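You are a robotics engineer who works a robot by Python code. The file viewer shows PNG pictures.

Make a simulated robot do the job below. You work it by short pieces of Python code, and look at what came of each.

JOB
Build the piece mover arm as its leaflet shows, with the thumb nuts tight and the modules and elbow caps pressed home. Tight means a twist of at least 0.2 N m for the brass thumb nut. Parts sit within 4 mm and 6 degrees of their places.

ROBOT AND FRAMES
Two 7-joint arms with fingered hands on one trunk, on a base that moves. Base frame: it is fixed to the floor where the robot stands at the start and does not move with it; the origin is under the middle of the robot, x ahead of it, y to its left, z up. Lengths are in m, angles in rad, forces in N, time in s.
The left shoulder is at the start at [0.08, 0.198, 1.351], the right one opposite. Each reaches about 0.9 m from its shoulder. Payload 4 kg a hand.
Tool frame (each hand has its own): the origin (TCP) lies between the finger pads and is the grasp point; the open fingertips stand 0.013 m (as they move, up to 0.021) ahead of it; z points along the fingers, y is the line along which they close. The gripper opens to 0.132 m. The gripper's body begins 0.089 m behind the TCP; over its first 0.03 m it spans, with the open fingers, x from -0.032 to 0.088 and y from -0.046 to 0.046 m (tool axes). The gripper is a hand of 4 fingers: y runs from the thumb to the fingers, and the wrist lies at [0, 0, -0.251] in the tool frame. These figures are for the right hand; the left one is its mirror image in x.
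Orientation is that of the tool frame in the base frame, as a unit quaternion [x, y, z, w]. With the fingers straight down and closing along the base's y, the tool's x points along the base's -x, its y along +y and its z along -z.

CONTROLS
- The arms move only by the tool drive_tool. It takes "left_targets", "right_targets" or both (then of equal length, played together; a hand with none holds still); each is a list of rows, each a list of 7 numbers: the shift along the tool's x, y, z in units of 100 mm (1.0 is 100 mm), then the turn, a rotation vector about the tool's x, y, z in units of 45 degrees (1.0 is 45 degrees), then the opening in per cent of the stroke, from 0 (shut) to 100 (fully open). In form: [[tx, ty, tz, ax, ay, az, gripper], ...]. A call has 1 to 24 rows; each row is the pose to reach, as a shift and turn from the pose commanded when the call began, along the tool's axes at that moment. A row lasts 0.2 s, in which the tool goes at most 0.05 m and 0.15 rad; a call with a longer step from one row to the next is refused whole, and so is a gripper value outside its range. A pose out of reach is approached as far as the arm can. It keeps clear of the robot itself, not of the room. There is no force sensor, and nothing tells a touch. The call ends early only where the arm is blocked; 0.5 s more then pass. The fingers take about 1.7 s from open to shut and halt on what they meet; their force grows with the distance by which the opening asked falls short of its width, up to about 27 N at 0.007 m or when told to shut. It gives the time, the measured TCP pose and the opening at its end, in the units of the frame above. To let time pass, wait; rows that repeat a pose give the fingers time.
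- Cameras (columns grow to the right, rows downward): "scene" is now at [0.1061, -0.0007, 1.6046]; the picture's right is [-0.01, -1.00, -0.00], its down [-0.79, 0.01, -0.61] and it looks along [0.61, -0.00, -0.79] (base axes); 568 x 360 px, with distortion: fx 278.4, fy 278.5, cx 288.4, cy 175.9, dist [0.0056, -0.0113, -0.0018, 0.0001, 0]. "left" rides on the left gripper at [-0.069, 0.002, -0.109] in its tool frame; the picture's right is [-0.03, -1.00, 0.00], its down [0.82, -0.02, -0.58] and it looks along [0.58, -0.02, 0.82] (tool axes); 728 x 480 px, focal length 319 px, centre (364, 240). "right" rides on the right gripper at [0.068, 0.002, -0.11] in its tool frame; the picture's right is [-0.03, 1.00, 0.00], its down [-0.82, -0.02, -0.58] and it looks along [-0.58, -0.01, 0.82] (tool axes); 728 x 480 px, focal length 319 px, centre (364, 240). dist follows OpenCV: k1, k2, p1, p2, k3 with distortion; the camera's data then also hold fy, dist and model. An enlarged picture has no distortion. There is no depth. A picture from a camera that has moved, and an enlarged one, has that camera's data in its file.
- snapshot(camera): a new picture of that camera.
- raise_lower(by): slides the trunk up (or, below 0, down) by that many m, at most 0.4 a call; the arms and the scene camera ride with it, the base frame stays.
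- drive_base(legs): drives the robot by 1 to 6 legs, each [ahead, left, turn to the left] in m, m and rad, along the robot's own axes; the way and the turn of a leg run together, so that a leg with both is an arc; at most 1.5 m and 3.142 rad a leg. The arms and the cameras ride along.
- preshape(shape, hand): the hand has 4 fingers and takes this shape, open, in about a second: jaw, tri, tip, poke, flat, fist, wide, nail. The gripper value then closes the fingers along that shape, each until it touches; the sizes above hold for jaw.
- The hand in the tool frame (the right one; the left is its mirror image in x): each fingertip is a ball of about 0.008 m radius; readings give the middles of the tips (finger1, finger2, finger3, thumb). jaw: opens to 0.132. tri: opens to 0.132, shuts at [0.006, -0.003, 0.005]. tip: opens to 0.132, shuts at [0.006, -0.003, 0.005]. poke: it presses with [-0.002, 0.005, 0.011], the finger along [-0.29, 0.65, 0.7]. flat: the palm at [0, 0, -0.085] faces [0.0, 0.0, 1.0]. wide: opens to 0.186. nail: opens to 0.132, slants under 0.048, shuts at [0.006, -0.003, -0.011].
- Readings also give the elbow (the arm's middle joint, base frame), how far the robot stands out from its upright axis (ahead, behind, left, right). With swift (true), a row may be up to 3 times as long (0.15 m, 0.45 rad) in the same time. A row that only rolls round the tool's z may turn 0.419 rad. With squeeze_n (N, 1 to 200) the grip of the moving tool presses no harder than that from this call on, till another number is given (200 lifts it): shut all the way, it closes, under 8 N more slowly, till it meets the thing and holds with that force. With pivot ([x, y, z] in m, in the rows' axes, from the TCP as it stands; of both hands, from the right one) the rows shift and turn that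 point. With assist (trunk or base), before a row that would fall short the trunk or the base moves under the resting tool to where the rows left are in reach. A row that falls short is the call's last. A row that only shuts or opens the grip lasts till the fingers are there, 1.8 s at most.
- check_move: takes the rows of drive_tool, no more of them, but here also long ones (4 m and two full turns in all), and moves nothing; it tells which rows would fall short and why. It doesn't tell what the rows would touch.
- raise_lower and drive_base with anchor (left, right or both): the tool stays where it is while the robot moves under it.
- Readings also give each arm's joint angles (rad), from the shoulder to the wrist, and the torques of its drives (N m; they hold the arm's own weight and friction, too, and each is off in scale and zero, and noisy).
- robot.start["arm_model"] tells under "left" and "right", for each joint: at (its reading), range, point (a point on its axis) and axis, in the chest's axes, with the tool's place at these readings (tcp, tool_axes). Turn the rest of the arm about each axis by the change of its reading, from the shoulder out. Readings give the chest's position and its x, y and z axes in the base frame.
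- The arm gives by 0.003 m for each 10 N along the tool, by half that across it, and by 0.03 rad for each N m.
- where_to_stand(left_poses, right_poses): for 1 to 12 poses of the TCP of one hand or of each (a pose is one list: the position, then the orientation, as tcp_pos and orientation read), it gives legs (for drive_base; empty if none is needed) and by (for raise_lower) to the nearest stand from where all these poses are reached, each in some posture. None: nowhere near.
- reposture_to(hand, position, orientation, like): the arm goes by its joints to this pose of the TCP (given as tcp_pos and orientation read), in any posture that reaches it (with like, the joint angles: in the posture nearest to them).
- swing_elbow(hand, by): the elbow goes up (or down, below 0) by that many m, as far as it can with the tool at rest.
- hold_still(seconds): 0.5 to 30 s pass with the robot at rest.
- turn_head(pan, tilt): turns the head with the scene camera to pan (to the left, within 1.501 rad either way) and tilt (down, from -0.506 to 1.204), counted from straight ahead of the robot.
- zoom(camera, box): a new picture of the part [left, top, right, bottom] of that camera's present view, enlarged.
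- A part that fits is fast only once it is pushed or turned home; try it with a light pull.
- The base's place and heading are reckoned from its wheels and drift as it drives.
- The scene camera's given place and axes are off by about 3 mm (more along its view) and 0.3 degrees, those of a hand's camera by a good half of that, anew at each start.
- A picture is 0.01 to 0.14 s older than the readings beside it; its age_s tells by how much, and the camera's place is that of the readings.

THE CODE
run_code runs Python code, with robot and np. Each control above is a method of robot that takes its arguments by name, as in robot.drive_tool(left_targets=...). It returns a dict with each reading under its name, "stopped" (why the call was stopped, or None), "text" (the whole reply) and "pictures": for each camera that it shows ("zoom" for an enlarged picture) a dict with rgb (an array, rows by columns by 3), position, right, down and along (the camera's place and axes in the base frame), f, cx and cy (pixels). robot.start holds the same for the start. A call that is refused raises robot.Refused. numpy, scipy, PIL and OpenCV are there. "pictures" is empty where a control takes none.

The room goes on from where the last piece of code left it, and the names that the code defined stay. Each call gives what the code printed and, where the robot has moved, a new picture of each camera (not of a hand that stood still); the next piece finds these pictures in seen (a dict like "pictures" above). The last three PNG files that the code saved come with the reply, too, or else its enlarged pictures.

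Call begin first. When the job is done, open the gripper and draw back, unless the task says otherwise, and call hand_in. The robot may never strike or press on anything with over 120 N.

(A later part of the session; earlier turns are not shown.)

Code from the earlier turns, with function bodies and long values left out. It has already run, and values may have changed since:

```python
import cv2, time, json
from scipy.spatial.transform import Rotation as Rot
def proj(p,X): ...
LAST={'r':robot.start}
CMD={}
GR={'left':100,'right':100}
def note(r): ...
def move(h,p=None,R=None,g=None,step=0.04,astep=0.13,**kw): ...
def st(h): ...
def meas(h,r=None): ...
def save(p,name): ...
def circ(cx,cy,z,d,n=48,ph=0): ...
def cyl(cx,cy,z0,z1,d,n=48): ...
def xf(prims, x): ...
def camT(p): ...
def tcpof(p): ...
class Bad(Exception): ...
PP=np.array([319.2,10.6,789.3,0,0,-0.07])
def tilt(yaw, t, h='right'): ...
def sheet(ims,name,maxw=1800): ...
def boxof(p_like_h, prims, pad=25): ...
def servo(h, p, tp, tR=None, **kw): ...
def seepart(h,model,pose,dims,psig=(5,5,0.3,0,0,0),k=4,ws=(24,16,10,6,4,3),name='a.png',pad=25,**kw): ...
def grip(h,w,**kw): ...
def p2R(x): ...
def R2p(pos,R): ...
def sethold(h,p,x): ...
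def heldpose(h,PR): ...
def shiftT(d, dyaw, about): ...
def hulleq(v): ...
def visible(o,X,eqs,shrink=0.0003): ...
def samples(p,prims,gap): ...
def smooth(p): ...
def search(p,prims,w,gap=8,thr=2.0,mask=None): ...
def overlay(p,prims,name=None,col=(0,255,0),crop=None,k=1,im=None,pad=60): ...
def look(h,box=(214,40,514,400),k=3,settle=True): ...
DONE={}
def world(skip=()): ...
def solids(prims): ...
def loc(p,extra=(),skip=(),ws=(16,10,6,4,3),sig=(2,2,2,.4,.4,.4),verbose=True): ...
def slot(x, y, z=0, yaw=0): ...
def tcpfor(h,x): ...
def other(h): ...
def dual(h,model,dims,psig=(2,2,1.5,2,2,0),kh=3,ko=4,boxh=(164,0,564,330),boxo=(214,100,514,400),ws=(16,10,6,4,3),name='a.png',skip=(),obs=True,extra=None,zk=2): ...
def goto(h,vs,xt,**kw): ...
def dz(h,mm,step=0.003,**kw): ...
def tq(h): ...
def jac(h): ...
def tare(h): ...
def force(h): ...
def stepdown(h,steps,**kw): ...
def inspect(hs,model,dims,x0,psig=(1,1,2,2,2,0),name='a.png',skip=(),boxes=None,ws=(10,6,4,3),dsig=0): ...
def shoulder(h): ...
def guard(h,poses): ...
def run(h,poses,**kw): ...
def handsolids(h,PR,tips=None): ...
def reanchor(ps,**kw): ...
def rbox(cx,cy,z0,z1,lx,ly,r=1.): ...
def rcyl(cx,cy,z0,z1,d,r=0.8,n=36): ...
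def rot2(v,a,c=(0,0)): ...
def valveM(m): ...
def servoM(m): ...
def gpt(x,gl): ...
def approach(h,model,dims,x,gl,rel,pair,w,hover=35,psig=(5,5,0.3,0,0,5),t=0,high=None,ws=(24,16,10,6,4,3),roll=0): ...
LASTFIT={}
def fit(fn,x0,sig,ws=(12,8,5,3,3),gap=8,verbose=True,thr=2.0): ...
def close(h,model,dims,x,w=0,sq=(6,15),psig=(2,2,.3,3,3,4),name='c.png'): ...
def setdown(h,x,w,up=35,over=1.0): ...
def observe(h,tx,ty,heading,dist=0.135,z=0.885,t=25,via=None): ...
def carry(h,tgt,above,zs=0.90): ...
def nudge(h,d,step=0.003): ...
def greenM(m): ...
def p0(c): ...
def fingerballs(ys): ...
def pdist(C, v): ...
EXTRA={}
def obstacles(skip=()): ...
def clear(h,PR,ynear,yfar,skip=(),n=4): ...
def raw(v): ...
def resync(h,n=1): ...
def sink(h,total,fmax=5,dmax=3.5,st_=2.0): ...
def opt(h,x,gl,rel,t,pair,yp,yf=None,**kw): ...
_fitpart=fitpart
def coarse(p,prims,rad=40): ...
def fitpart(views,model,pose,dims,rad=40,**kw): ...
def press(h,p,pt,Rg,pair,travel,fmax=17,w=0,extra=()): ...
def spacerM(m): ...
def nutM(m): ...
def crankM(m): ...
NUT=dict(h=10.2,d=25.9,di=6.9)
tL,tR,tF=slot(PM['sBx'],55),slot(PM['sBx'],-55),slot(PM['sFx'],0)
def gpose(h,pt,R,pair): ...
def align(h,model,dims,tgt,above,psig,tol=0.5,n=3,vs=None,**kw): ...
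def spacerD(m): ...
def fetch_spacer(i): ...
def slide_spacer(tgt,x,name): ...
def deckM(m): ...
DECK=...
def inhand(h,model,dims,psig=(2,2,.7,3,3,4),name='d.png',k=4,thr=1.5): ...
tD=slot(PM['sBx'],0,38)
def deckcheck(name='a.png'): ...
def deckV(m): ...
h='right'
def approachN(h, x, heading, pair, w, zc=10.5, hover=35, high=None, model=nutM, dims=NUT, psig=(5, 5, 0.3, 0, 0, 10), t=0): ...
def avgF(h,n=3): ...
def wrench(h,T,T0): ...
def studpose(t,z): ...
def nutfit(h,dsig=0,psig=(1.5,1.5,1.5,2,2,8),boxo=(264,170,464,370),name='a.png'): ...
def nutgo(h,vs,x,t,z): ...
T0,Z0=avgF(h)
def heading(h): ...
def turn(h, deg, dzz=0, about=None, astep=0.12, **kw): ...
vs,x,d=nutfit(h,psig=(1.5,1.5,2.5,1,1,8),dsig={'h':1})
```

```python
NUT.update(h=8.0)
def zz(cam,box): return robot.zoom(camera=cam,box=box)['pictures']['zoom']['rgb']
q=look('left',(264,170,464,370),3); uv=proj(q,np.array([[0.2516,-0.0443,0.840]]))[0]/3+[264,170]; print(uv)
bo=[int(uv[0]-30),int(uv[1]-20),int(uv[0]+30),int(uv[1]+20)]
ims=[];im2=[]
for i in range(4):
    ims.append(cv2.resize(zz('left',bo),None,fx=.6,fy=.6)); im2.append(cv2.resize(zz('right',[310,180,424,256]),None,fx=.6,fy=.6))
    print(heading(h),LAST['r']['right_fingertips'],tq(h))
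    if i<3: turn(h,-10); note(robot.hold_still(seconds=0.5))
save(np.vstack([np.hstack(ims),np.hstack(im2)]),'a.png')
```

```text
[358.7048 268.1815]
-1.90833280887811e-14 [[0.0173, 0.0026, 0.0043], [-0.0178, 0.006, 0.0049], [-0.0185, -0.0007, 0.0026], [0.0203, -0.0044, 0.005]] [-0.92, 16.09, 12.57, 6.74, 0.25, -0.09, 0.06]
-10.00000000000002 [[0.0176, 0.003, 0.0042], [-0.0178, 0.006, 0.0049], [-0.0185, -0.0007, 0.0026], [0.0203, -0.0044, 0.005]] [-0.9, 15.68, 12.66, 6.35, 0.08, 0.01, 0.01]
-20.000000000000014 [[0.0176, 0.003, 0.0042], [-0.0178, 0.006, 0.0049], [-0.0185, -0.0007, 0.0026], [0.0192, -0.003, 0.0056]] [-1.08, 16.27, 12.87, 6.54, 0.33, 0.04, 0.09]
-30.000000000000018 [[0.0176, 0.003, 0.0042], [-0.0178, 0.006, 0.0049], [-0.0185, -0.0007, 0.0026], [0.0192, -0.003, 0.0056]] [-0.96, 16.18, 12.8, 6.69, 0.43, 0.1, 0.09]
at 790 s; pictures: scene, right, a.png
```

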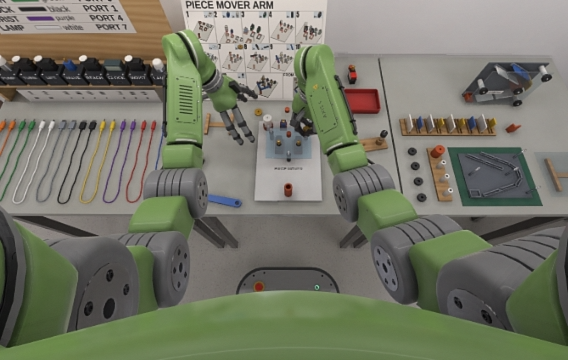

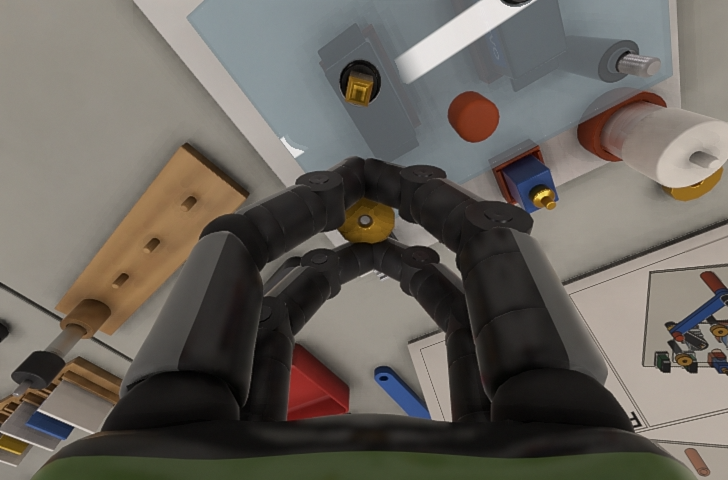

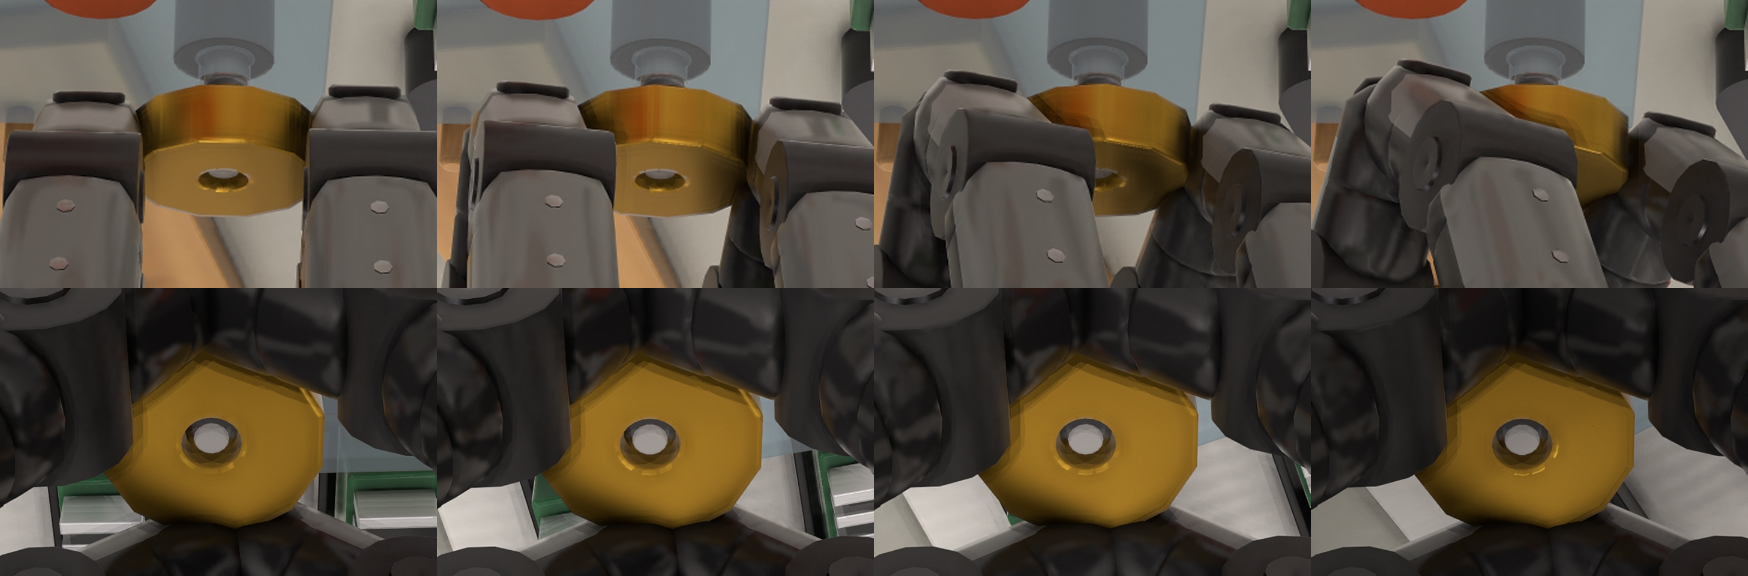

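```python
turn(h,-50)
print(grip(h,16,squeeze_n=200),LAST['r']['right_fingertips'])
for nm,t in (('R',tR),('L',tL),('F',tF)):
    for y in (5,16):
        res=[clear('right',(np.r_[t[:2]/1000,0.844],tilt(a,0,'right')),y,y,skip=('deckplate','sL','sR','sF'),n=1) for a in range(0,180,15)]
        print(nm,y,min((list(r.values())[0],list(r)[0],a*15) for a,r in enumerate(res)))
turn(h,80,astep=0.4)
def nutz(o,t,z0,yaw0=0,box=None,name='a.png'):
    x0=np.r_[t[:2],PP[2]+z0,0,0,yaw0]; pr=xf(nutM(NUT),x0)
    q=loc(look(o,box or (264,170,464,370),5),pr,verbose=False); best_=None
    for dy in (0,10,20):
        x,_=fitpart([q],nutM,x0+[0,0,0,0,0,dy],NUT,psig=(.15,.15,2,.3,.3,6),dsig=0,csig=(0,0),ws=(10,6,4,3),name=None,rad=0,verbose=False)
        if best_ is None or LASTFIT['inl']>best_[0]: best_=(LASTFIT['inl'],x)
    x=best_[1]; overlay(q,xf(nutM(NUT),x),name=name,crop=True,k=3,pad=120); print('nut z %.2f yaw %.1f inl %.2f'%(x[2]-PP[2],x[5]%30,best_[0])); return x
x=nutz('left',tR,47)
```

```text
0.0162 [[0.0183, 0.0149, 0.0052], [-0.0179, 0.0154, 0.0047], [-0.0176, -0.0165, 0.0049], [0.0193, -0.0162, 0.0049]]
R 5 (3.0, 'svRp', 120)
R 16 (2.9, 'svRp', 0)
L 5 (1.3, 'pump', 60)
L 16 (-3.3, 'pump', 150)
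F 5 (5.5, 'svRp', 90)
F 16 (-0.2, 'svRp', 15)
nut z 47.24 yaw 10.0 inl 0.82
at 796 s; pictures: scene, right, a.png
```

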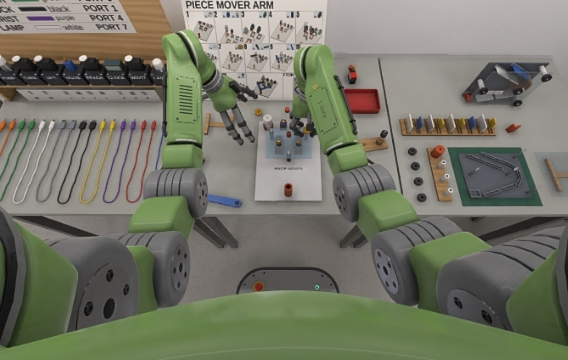

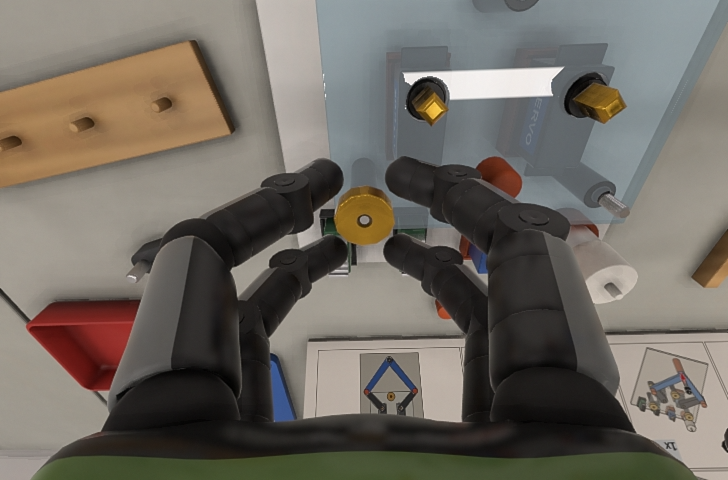

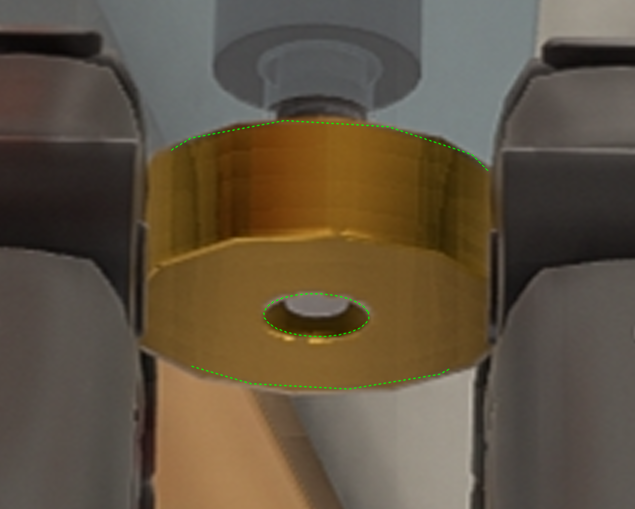

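```python
HD={'right':0.0,'left':None}
def goheading(h,a,**kw):
    r=turn(h,a-HD[h],**kw); HD[h]=a; return r
goheading(h,205,astep=0.4)
note(robot.hold_still(seconds=0.5))
p=loc(look(h,(124,0,564,400),3),xf(nutM(NUT),x)); print('tcp-stud',tcpof(p)[0]*1000-np.r_[tR[:2],PP[2]],tcpof(p)[1].apply([0,0,1]))
servo(h,p,np.r_[tR[:2]/1000,(x[2]+4+5+1)/1000]-CMD[h][1].apply([0,0.0006,0]),step=0.003)
T0,Z0=avgF(h,2); print(Z0*1000)
grip(h,0,squeeze_n=15); dz(h,-1.0)
for a in (145,85,25,-35,-85):
    goheading(h,a,astep=0.25); T,Z=avgF(h,1); F=wrench(h,T,T0); print('head %.0f meas %.1f'%(a,Z[2]*1000),F.round(1),'t7 %.3f'%(T[6]))
grip(h,16,squeeze_n=200); goheading(h,0,astep=0.4)
x=nutz('left',tR,47)
```

```text
Traceback (most recent call last):
  File "code131", line 3, in goheading
    r=turn(h,a-HD[h],**kw); HD[h]=a; return r
  File "code128", line 8, in turn
    return run(h,poses,**kw)
  File "code51", line 13, in run
    return _run(h,poses,**kw)
  File "code26", line 9, in run
    if not c.startswith('every'): raise Bad(c[:400])
                                  ^^^^^^^^^^^^^^^^^^
Bad: right hand would fall short: row 8, 9 (row 8: joint 7 at its end (1 is at the shoulder); short by 0.0 m and 1.117 rad; another posture of the arm reaches the last pose; with assist the robot looks for a place from which the rows are in reach)
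right fingertips at the last pose, as now bent (base frame): [[0.788, -0.071, 0.842], [0.753, -0.08, 0.842], [0.745, -0.049, 0.842], [0.781, -0.04, 0.842]]
at 796 s; pictures: scene
```

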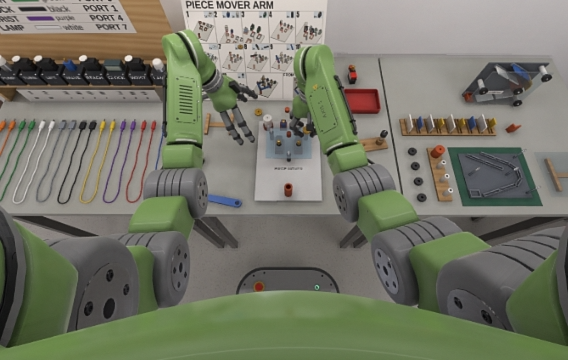

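```python
def goheading(h,a,dzz=0,**kw):
    d=a-HD[h]; n=max(1,int(np.ceil(abs(d)/150)))
    for i in range(n): r=turn(h,d/n,dzz/n,**kw); HD[h]+=d/n
    return r
goheading(h,205,astep=0.4)
note(robot.hold_still(seconds=0.5))
p=loc(look(h,(124,0,564,400),3),xf(nutM(NUT),x)); print('tcp-stud',tcpof(p)[0]*1000-np.r_[tR[:2],PP[2]],tcpof(p)[1].apply([0,0,1]))
servo(h,p,np.r_[tR[:2]/1000,(x[2]+4+5+1)/1000]-CMD[h][1].apply([0,0.0006,0]),step=0.003)
T0,Z0=avgF(h,2); print(Z0*1000)
grip(h,0,squeeze_n=15); dz(h,-1.0)
for a in (145,85,25,-35,-85):
    goheading(h,a,astep=0.25); T,Z=avgF(h,1); F=wrench(h,T,T0); print('head %.0f meas %.1f'%(a,Z[2]*1000),F.round(1),'t7 %.3f'%(T[6]))
grip(h,16,squeeze_n=200); goheading(h,0,astep=0.4)
x=nutz('left',tR,47)
```

```text
fit: n 1487 inl 0.74 med 0.55 |   cam right corr [-1.17  0.49  0.05  0.16  0.14 -0.04] sd [0.13 0.12 0.05 0.04 0.04 0.02]
tcp-stud [-0.3908  0.8455 57.5452] [-0.0001 -0.0002 -1.    ]
[251.4502 -44.705  847.    ]
head 145 meas 845.3 [0.2 0.1 1. ] t7 0.050
head 85 meas 845.6 [-1.1  1.5 -0.3] t7 0.100
head 25 meas 845.1 [-0.1  1.7  0.8] t7 0.050
head -35 meas 845.4 [ 0.3  1.7 -0.7] t7 0.090
head -85 meas 845.9 [-0.4  1.9  0.2] t7 0.070
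nut z 46.55 yaw 29.2 inl 0.73
at 817 s; pictures: scene, a.png
```

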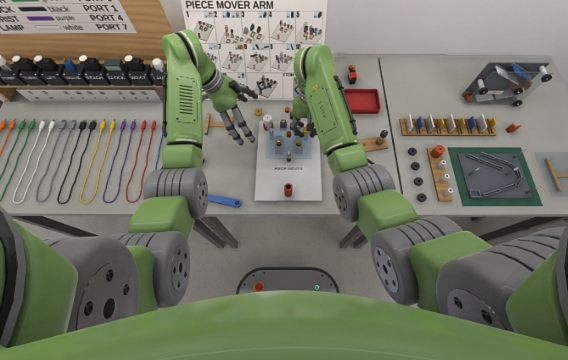

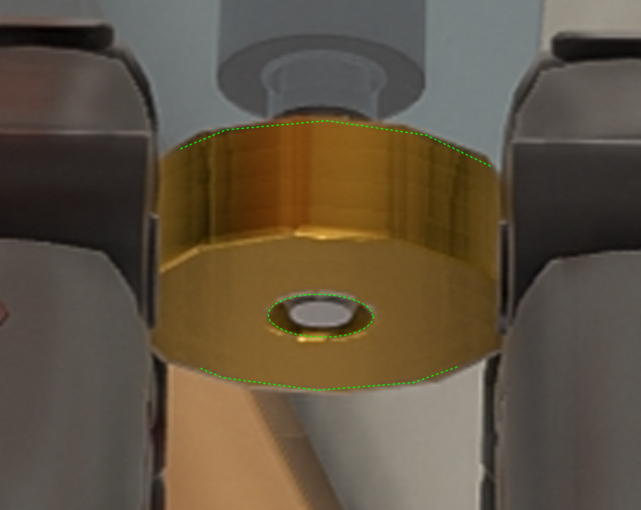

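```python
ZDECK=PP[2]+41
def stroke(h,t,x,a0,a1,amid,lift=0,wopen=16,log=True,zmin=13.6,sq=15):
    if lift: dz(h,lift,step=0.006)
    goheading(h,a0,astep=0.4)
    zt=max(x[2]+4+5+0.5,ZDECK+zmin)
    if lift: dz(h,-lift*0.6,step=0.005)
    p=loc(look(h,(124,0,564,400),2),xf(nutM(NUT),x),verbose=False); e=tcpof(p)[0]*1000-np.r_[t[:2],zt]
    if np.hypot(*e[:2])>3: raise Bad('off centre %s'%e)
    servo(h,p,np.r_[t[:2]/1000,zt/1000]-CMD[h][1].apply([0,0.0004,0]),step=0.004)
    grip(h,0,squeeze_n=sq); t7=[]
    for a in np.linspace(a0,a1,4)[1:]:
        goheading(h,a,dzz=-0.25 if zt>ZDECK+zmin+0.7 else 0,astep=0.25); t7.append(tq(h)[6])
    tips=np.array(LAST['r'][h+'_fingertips'])[:,1]*1000
    grip(h,wopen,squeeze_n=200)
    if log: print('err',e.round(1),'t7',t7,'tips',tips.round(1),end=' ')
for i in range(5):
    z0=x[2]; stroke(h,tR,x,210,-85,0); goheading(h,0,astep=0.4)
    x=nutz('left',tR,x[2]-PP[2]-0.8)
    if x[2]>z0-0.3 or x[2]<ZDECK+1.0: break
```

```text
err [-0.9  0.  -0. ] t7 [0.11, 0.09, 0.05] tips [ 5.   5.  -1.2 -6.5] nut z 45.79 yaw 20.2 inl 0.73
err [0.1 0.4 0.3] t7 [0.07, 0.08, 0.06] tips [ 4.8  4.7 -3.  -5.1] nut z 44.77 yaw 29.8 inl 0.85
err [-0.2  0.2  0.7] t7 [0.08, 0.09, 0.22] tips [ 0.4  5.5  0.4 -5.3] nut z 44.66 yaw 0.3 inl 0.21
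at 865 s; pictures: scene, a.png
```

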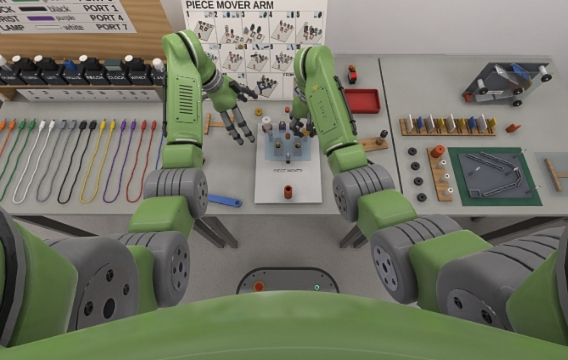

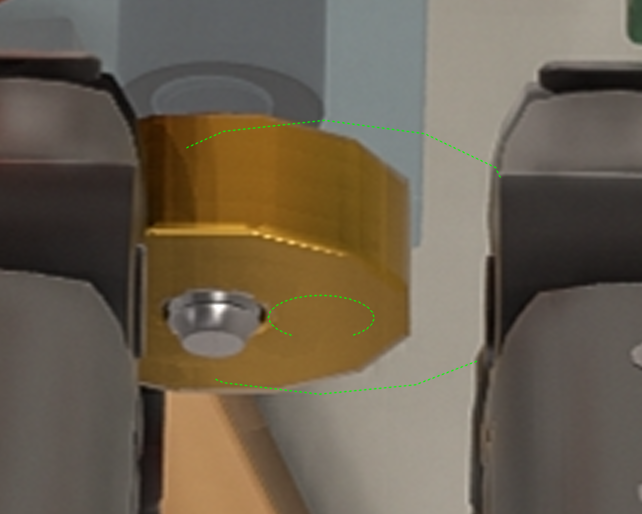

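```python
pl=look('left',(0,40,600,400),2); pr_=look('right',(0,0,728,400),2,settle=False)
overlay(pl,world(),name='l.png'); overlay(pr_,world(),name='r.png'); st('right'); st('left'); print(tq('right'),LAST['r']['right_fingertips'])
```

```text
right t 865.9 pos [ 0.2528 -0.0431  0.8446] err mm [-0.0442  1.3366  0.4385] rot err deg [0.2178 0.135  0.2257] w 0.0159 q [-0.279, 0.408, 0.312, 1.052, 2.358, 2.22, 1.068]
left t 865.9 pos [0.2521 0.1308 0.9002] err mm [0.4614 0.1103 0.2   ] rot err deg [-0.037   0.2578 -0.0078] w 0.1319 q [0.056, 0.291, 0.503, 1.075, 2.698, 2.384, -0.827]
[0.91, 15.12, 11.34, 5.99, -0.73, -0.73, 0.13] [[0.0177, 0.0161, 0.0049], [-0.0178, 0.016, 0.0045], [-0.0181, -0.0158, 0.0051], [0.0182, -0.0163, 0.0052]]
at 866 s; pictures: scene, l.png, r.png
```

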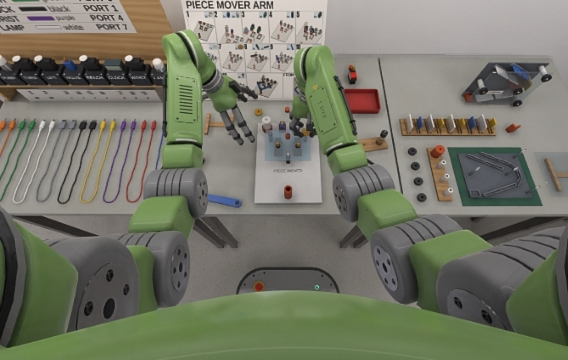

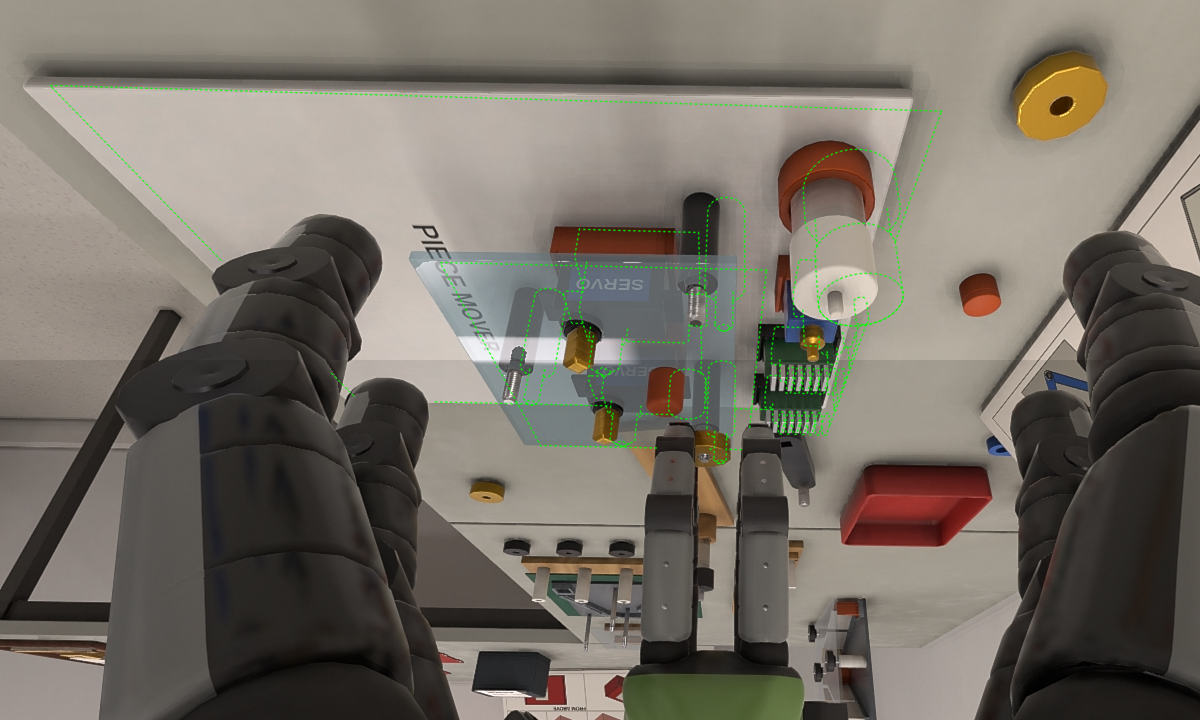

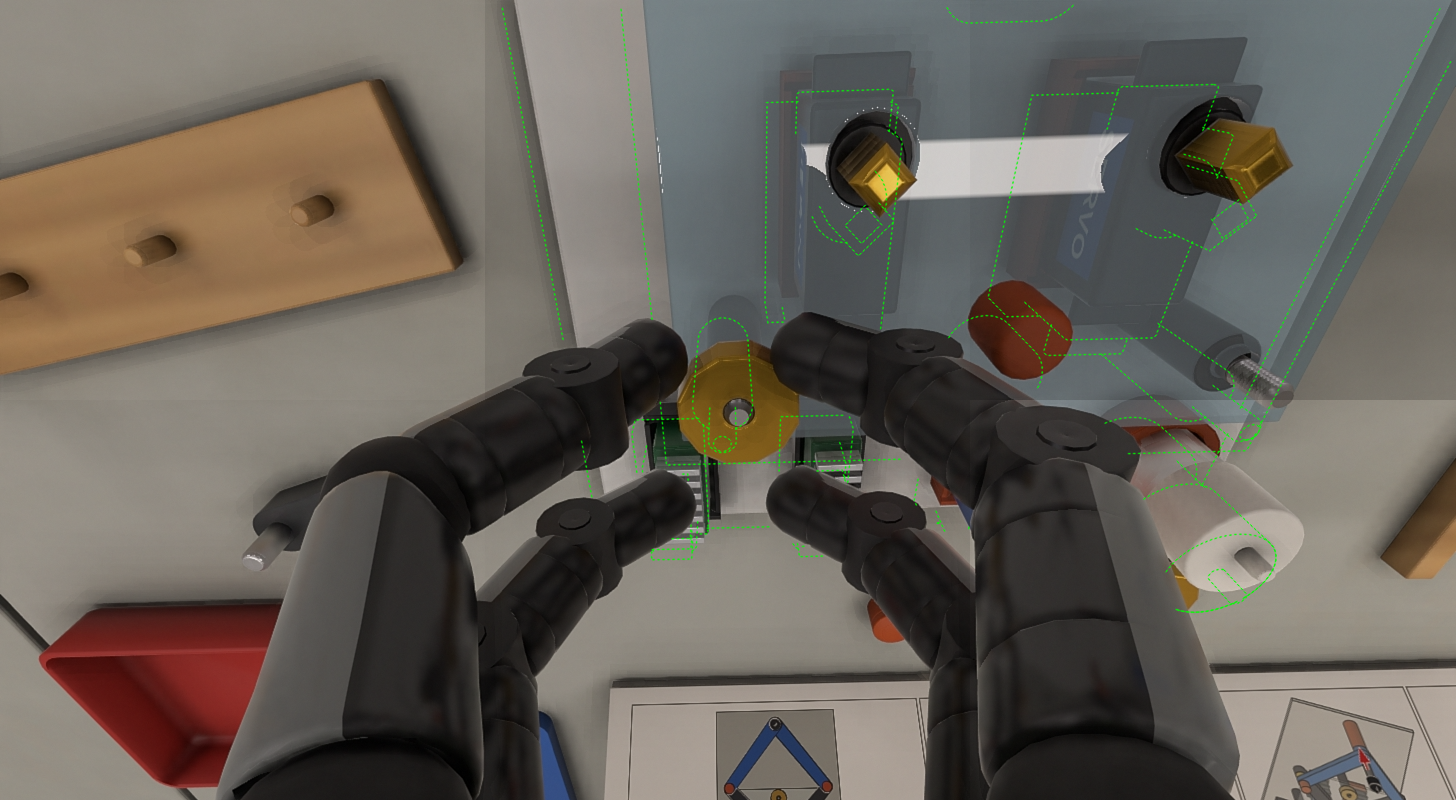

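```python
dz('right',20,step=0.004); note(robot.hold_still(seconds=0.6)); print(tq('right'))
def moveplate(d):
    # d = (du,dv,dyaw) about the plate's origin; everything on the plate goes along
    global PP,tL,tR,tF,tD
    c=np.array(PP[:2],float); Q=Rot.from_euler('z',d[2],degrees=True)
    def mv(x):
        x=np.array(x,float); y=x.copy(); y[:2]=c+d[:2]+Q.apply(np.r_[x[:2]-c,0])[:2]; y[3:5]=Q.apply(np.r_[x[3:5],0])[:2]; y[5]+=d[2]; return y
    for k,(m,dd,x) in list(DONE.items()): DONE[k]=(m,dd,mv(x))
    for k in ('deckplate',): m,dd,x=EXTRA[k]; EXTRA[k]=(m,dd,mv(x))
    tL,tR,tF,tD=[mv(t) for t in (tL,tR,tF,tD)]; PP=mv(PP); return mv
def refitplate(vs,guess=(0,0,0),ws=(16,10,6,4,3)):
    W=[(t,v*1000-np.r_[PP[:2],0]) for t,v in world()]; mdl=lambda m:W
    x0=np.r_[np.array(PP[:2])+guess[:2],0,0,0,guess[2]]
    x,_=_fitpart(vs,mdl,x0,{},psig=(5,5,0,0,0,2),dsig=0,csig=(.6,.15),ws=ws,name='a.png',k=1,thr=2.0)
    return np.r_[x[:2]-PP[:2],x[5]]
pl=look('left',(0,20,520,330),2); pr_=look('right',(200,0,728,330),2,settle=False)
d=refitplate([pl,pr_],(-7,3,0.7)); print(d)
```

```text
[-0.7, 15.72, 11.87, 5.54, 0.08, 0.01, 0.09]
fit: n 2990 inl 0.75 med 0.50 | pose [311.18  15.51   0.     0.     0.     0.96] sd [0.46 0.46 0.   0.   0.   0.1 ] 
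[-8.0228  4.9119  0.9551]
at 868 s; pictures: scene, right, a.png
```

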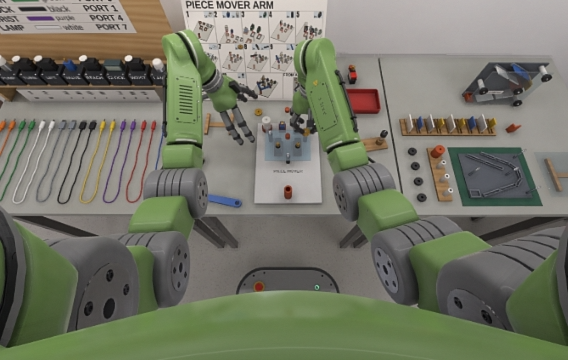

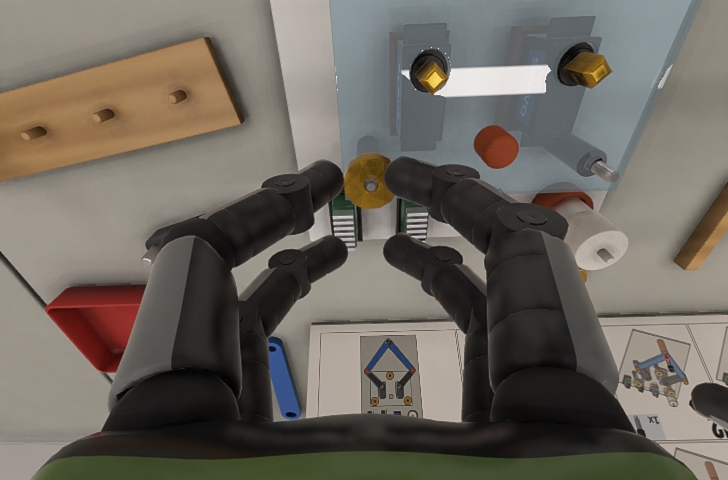

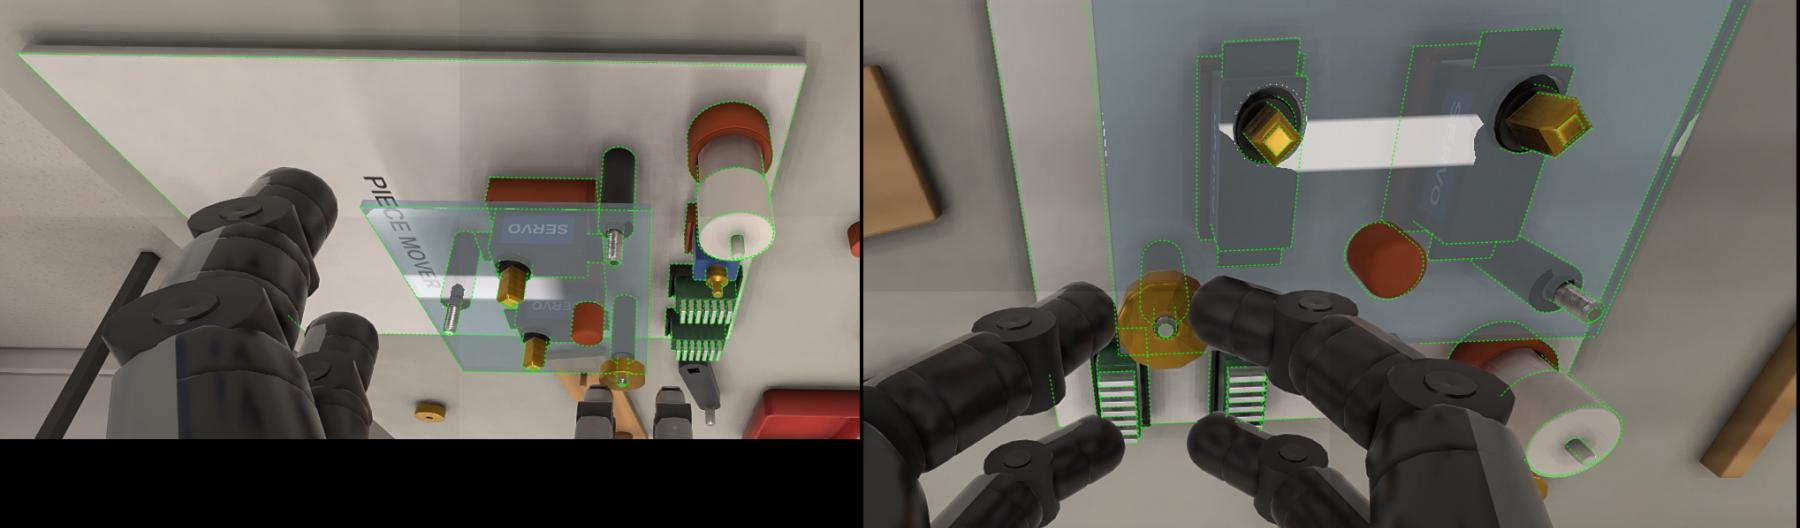

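```python
moveplate(d); print(PP,tR)
x=nutz('left',tR,44,name='b.png')
x0=x.copy(); pr=xf(nutM(NUT),x0)
vs=[loc(look('right',(200,0,728,330),3),pr),loc(look('left',(264,170,464,370),5,settle=False),pr)]
x,dd=fitpart(vs,nutM,x0,NUT,psig=(.5,.5,2,2,2,6),dsig=0,csig=(0,0),ws=(8,6,4,3),name='a.png',rad=0,k=2); print(x[:2]-tR[:2],x[2]-PP[2])
```

```text
[311.1772  15.5119 789.3      0.       0.       0.8851] [244.5149 -40.5246 789.3      0.       0.       0.8851]
nut z 44.03 yaw 10.2 inl 0.79
fit: n 1420 inl 0.64 med 0.56 |   cam right corr [-0.46 -0.57 -0.28  0.14  0.14 -0.14] sd [0.1  0.14 0.08 0.04 0.03 0.02]
fit: n 1257 inl 0.75 med 0.58 |   cam left corr [ 0.08 -0.91  0.61 -0.02  0.08 -0.09] sd [0.14 0.13 0.12 0.03 0.03 0.03]
fit: n 190 inl 0.76 med 0.72 | pose [244.67 -40.63 833.42  -1.11  -0.07  13.64] sd [0.11 0.09 0.09 0.52 0.86 1.45] 
[ 0.1548 -0.1063] 44.12131648027071
at 870 s; pictures: scene, b.png, a.png
```

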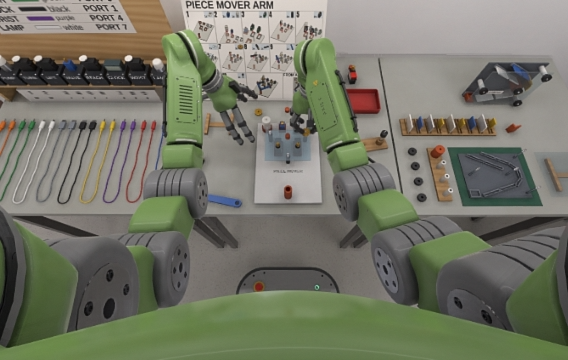

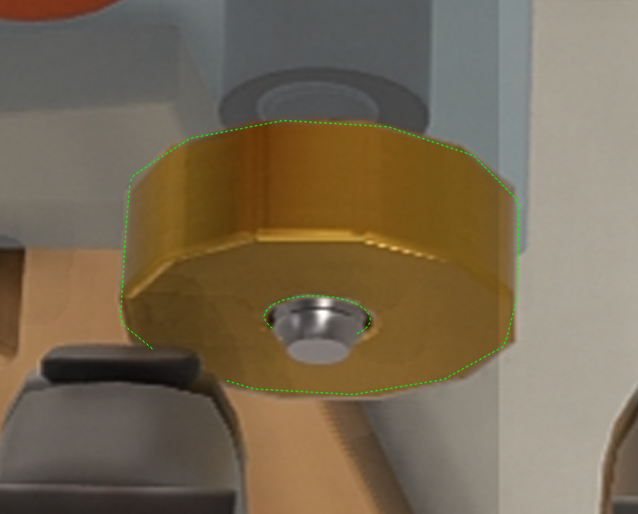

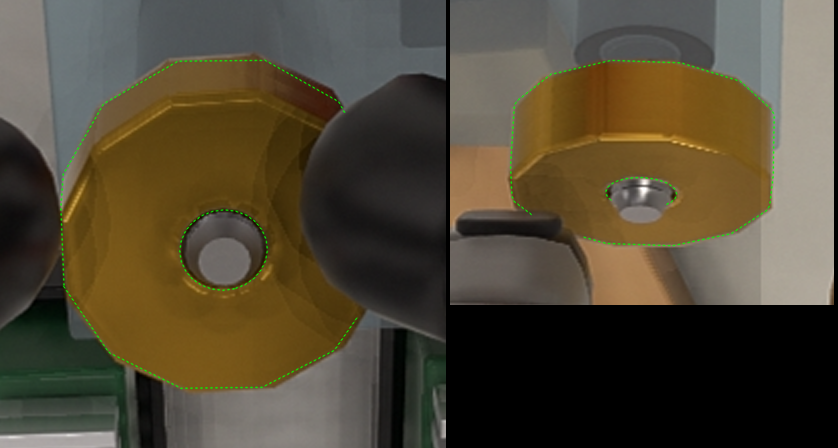

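```python
def nutz(o,t,z0,yaw0=0,box=None,name='a.png'):
    x0=np.r_[t[:2],PP[2]+z0,0,0,yaw0]; pr=xf(nutM(NUT),x0)
    q0=look(o,box or (264,170,464,370),5); q=loc(q0,pr,verbose=False); best_=None; li=LASTFIT['inl']
    sh=proj(q,np.array([x0[:3]/1000]))[0]-proj(q0,np.array([x0[:3]/1000]))[0]
    for dy in (0,10,20):
        x,_=fitpart([q],nutM,x0+[0,0,0,0,0,dy],NUT,psig=(.15,.15,2,.3,.3,6),dsig=0,csig=(0,0),ws=(10,6,4,3),name=None,rad=0,verbose=False)
        if best_ is None or LASTFIT['inl']>best_[0]: best_=(LASTFIT['inl'],x)
    x=best_[1]; overlay(q,xf(nutM(NUT),x),name=name,crop=True,k=3,pad=120); print('nut z %.2f yaw %.1f inl %.2f plate inl %.2f shift px'%(x[2]-PP[2],x[5]%30,best_[0],li),sh.round(0))
    if best_[0]<0.5 or li<0.55 or np.hypot(*sh)>22: raise Bad('plate or nut not where expected')
    return x
def stroke(h,t,x,a0,a1,lift=10,wopen=16,zmin=15.3,sq=15,n=4):
    # starts and ends lifted and open
    goheading(h,a0,astep=0.4)
    zt=max(x[2]+4+5+0.5,ZDECK+zmin); off=CMD[h][1].apply([0,0.0004,0])
    p=loc(look(h,(124,0,564,400),2),xf(nutM(NUT),x),verbose=False); e=tcpof(p)[0]*1000-np.r_[t[:2],zt]
    if np.hypot(*e[:2])>3: servo(h,p,np.r_[t[:2]/1000,tcpof(p)[0][2]]-off,step=0.004); p=loc(look(h,(124,0,564,400),2),xf(nutM(NUT),x),verbose=False)
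    servo(h,p,np.r_[t[:2]/1000,(zt+2)/1000]-off,step=0.005)
    p=loc(look(h,(124,0,564,400),2),xf(nutM(NUT),x),verbose=False); e=tcpof(p)[0]*1000-np.r_[t[:2],zt]
    if np.hypot(*e[:2])>2.5: raise Bad('off centre %s'%e)
    nudge(h,[-0.6*e[0],-0.6*e[1],-e[2]])
    grip(h,0,squeeze_n=sq); t7=[]; b=np.array(tq(h))
    for a in np.linspace(a0,a1,n+1)[1:]:
        goheading(h,a,dzz=-0.2 if zt>ZDECK+zmin+0.8 else 0,astep=0.25); T=np.array(tq(h)); t7.append(float(T[6]))
        if abs(T[6]-T7[h])>0.12: break
    tips=np.array(LAST['r'][h+'_fingertips'])[:,1]*1000; zm=meas(h)[0][2]*1000-ZDECK
    grip(h,wopen,squeeze_n=200); dz(h,lift,step=0.006)
    print('err',e.round(1),'z %.1f'%zm,'t7',t7,'tips',tips.round(1),end=' ')
T7={'right':0.07}
move('right',np.r_[tR[:2]/1000,0.858],step=0.005)
for i in range(2):
    z0=x[2]; stroke(h,tR,x,210,-85); goheading(h,0,astep=0.4)
    x=nutz('left',tR,x[2]-PP[2]-0.8)
    if x[2]>z0-0.3 or x[2]<ZDECK+1.0: break
```

```text
err [-0.2  0.6  2. ] z 14.8 t7 [0.19, 0.32] tips [ 1.3  4.8 -0.5 -4.3] nut z 43.83 yaw 9.8 inl 0.86 plate inl 0.78 shift px [-3.  4.]
at 886 s; pictures: scene, right, a.png
```

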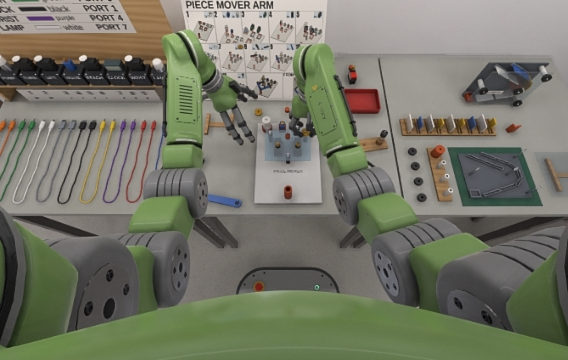

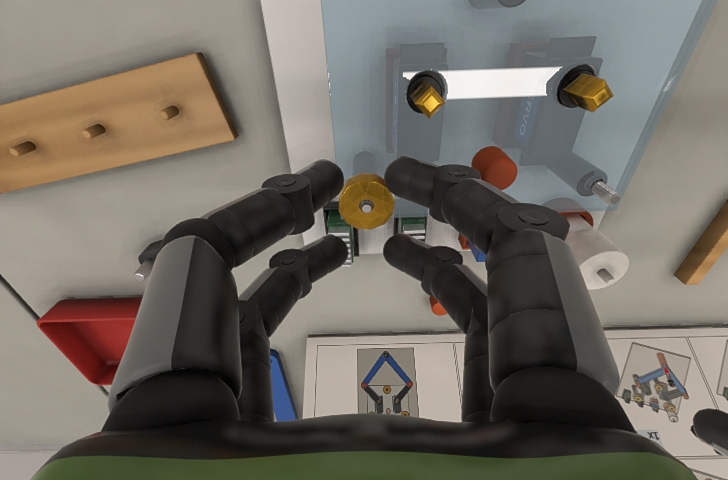

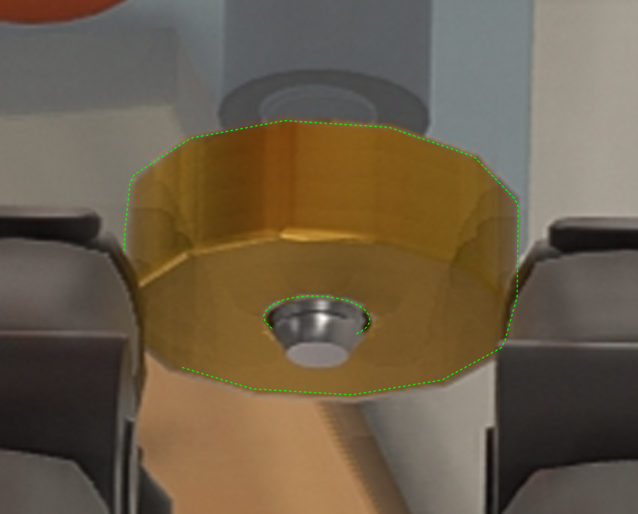

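```python
dz('right',25,step=0.01)
observe('left',tR[0]/1000,tR[1]/1000,-90,dist=0.20,z=0.868,t=42)
q=loc(look('left',(264,120,464,320),5),xf(nutM(NUT),x)); print(camT(q)[0]*1000)
pr=xf(nutM(NUT),x); a=overlay(q,[],crop=pr,k=4,pad=200); b=overlay(q,pr+xf(deckM(DECK),DONE['deck'][2]),crop=pr,k=4,pad=200); sheet([a,b],'a.png')
```

```text
Traceback (most recent call last):
  File "code61", line 6, in observe
    path(h,([c[0],c[1],zz],None,100),*([(via,None,None)] if via is not None else []),([P[0],P[1],zz],tilt(heading,t,h),None),(P,None,None))
    ~~~~^^^^^^^^^^^^^^^^^^^^^^^^^^^^^^^^^^^^^^^^^^^^^^^^^^^^^^^^^^^^^^^^^^^^^^^^^^^^^^^^^^^^^^^^^^^^^^^^^^^^^^^^^^^^^^^^^^^^^^^^^^^^^^^^^^^
  File "code26", line 16, in path
    def path(h,*wps,step=0.04,astep=0.13,**kw): return run(h,path_rows(h,wps,step,astep),**kw)
                                                       ~~~^^^^^^^^^^^^^^^^^^^^^^^^^^^^^^^^^^^^
  File "code51", line 13, in run
    return _run(h,poses,**kw)
  File "code26", line 9, in run
    if not c.startswith('every'): raise Bad(c[:400])
                                  ^^^^^^^^^^^^^^^^^^
Bad: left hand would fall short: row 5, 6 (row 5: joint 5 at its end (1 is at the shoulder); short by 0.025 m and 0.035 rad; another posture of the arm reaches the last pose; with assist the robot looks for a place from which the rows are in reach)
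left fingertips at the last pose, as now bent (base frame): [[0.727, 0.166, 0.852], [0.722, 0.139, 0.875], [0.867, 0.112, 0.875], [0.872, 0.138, 0.851]]
at 887 s; pictures: scene, right
```

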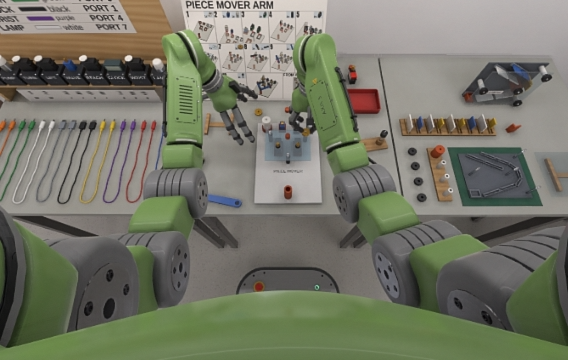

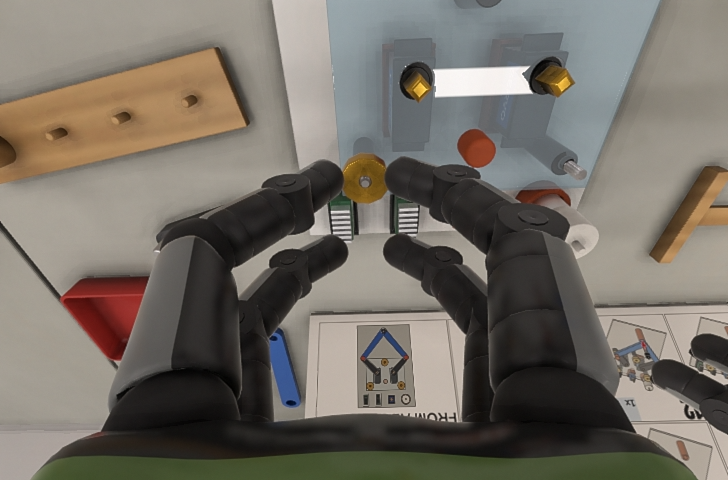

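```python
observe('left',tR[0]/1000+0.005,tR[1]/1000,-90,dist=0.255,z=0.85,t=30)
q=loc(look('left',(284,160,444,360),6),xf(nutM(NUT),x)); print(camT(q)[0]*1000)
pr=xf(nutM(NUT),x); a=overlay(q,[],crop=pr,k=4,pad=200) if 0 else None
b=overlay(q,pr+xf(deckM(DECK),DONE['deck'][2]),crop=pr,k=4,pad=200); a=overlay(q,xf(nutM(NUT),x+[0,0,500,0,0,0]),crop=pr,k=4,pad=200); sheet([a,b],'a.png')
```

```text
fit: n 1312 inl 0.73 med 0.60 |   cam left corr [-0.3  -0.04 -0.58  0.14  0.06 -0.11] sd [0.14 0.13 0.14 0.03 0.03 0.03]
[249.4129 329.6797 910.3272]
at 889 s; pictures: scene, left, a.png
```

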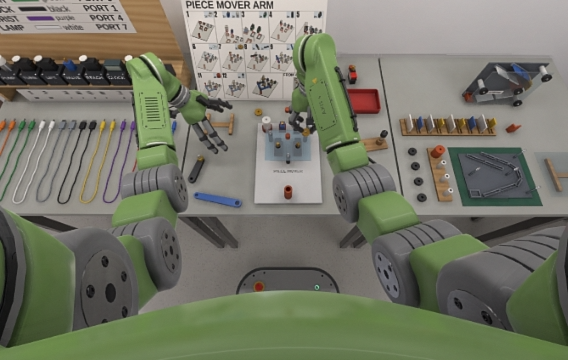

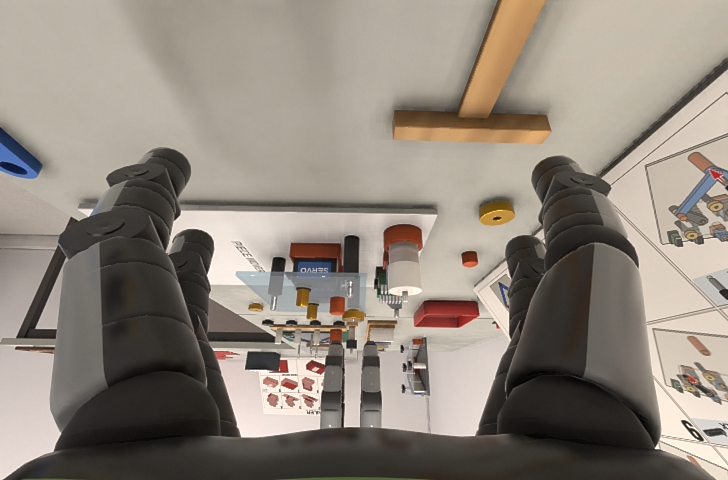

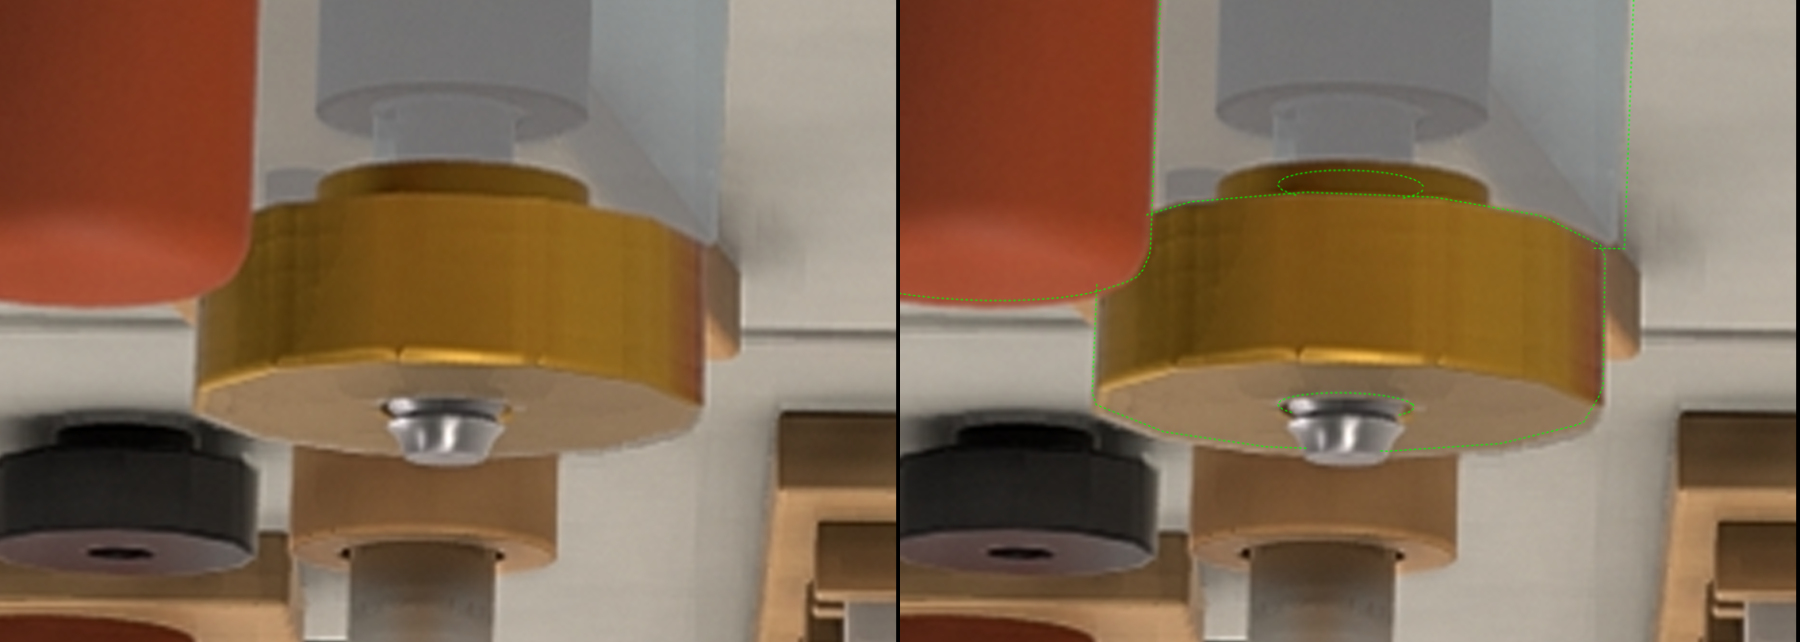

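```python
def nutM(m): return [('hull',rcyl(0,0,0,m['h'],m['d'],0.5,12)),('loop',circ(0,0,m['h'],m['di'],24)),('hull',cyl(0,0,-3,0.5,14,24))]
NUT.update(h=8.15)
observe('left',tR[0]/1000,tR[1]/1000,-90,dist=0.175,z=0.90,t=25)
def t7avg(h,n=4):
    T=[]
    for i in range(n): note(robot.hold_still(seconds=0.5)); T.append(tq(h))
    return np.mean(T,0),np.std(T,0)
def seat(h,t,x,a0,zmin=15.3):
    goheading(h,a0,astep=0.4); zt=max(x[2]+4+5+0.5,ZDECK+zmin); off=CMD[h][1].apply([0,0.0004,0])
    for up_ in (10,2):
        p=loc(look(h,(124,0,564,400),2),xf(nutM(NUT),x),verbose=False); servo(h,p,np.r_[t[:2]/1000,(zt+up_)/1000]-off,step=0.005)
    p=loc(look(h,(124,0,564,400),2),xf(nutM(NUT),x),verbose=False); e=tcpof(p)[0]*1000-np.r_[t[:2],zt]
    if np.hypot(*e[:2])>2.5: raise Bad('off centre %s'%e)
    nudge(h,[-0.6*e[0],-0.6*e[1],-e[2]]); print('err',e.round(1))
seat(h,tR,x,200); goheading(h,190)
B,s=t7avg(h); print('open',B.round(3),s.round(3))
grip(h,0,squeeze_n=200); ims=[]
for a in range(190,119,-10):
    if a!=190: goheading(h,a,astep=0.06)
    T,s=t7avg(h,3); print(a,'t7 net %.3f'%(T[6]-B[6]),(T-B)[4:6].round(2),(np.array(LAST['r'][h+'_fingertips'])[:,1]*1000).round(1))
    ims.append(cv2.resize(zz('right',[310,180,424,256]),None,fx=.6,fy=.6))
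    if T[6]-B[6]>0.36: break
while len(ims)%4: ims.append(ims[0]*0)
save(np.vstack([np.hstack(ims[i:i+4]) for i in range(0,len(ims),4)]),'a.png')
```

```text
err [0.1 0.4 1.8]
open [-0.472 14.888 13.14   6.222  0.062 -0.002  0.082] [0.256 0.217 0.074 0.243 0.004 0.029 0.029]
190 t7 net -0.012 [-0.42 -0.23] [ 3.6  2.7 -3.2 -3.6]
180 t7 net 0.027 [-0.27 -0.14] [ 0.5  3.9 -2.4 -4.4]
170 t7 net 0.091 [0.33 0.01] [-0.4  4.4 -0.7 -4.4]
160 t7 net 0.137 [ 0.16 -0.46] [-0.4  6.3 -0.1 -4.4]
150 t7 net 0.088 [-0.12 -0.87] [-0.4  6.3 -0.1 -4.4]
140 t7 net 0.074 [-0.19 -0.2 ] [-0.4  5.6 -0.1 -4.4]
130 t7 net 0.081 [-0.16 -0.4 ] [-0.4  6.4 -0.1 -4.4]
120 t7 net 0.084 [-0.39 -0.39] [-0.4  6.4 -0.1 -4.4]
at 923 s; pictures: scene, right, left, a.png
```

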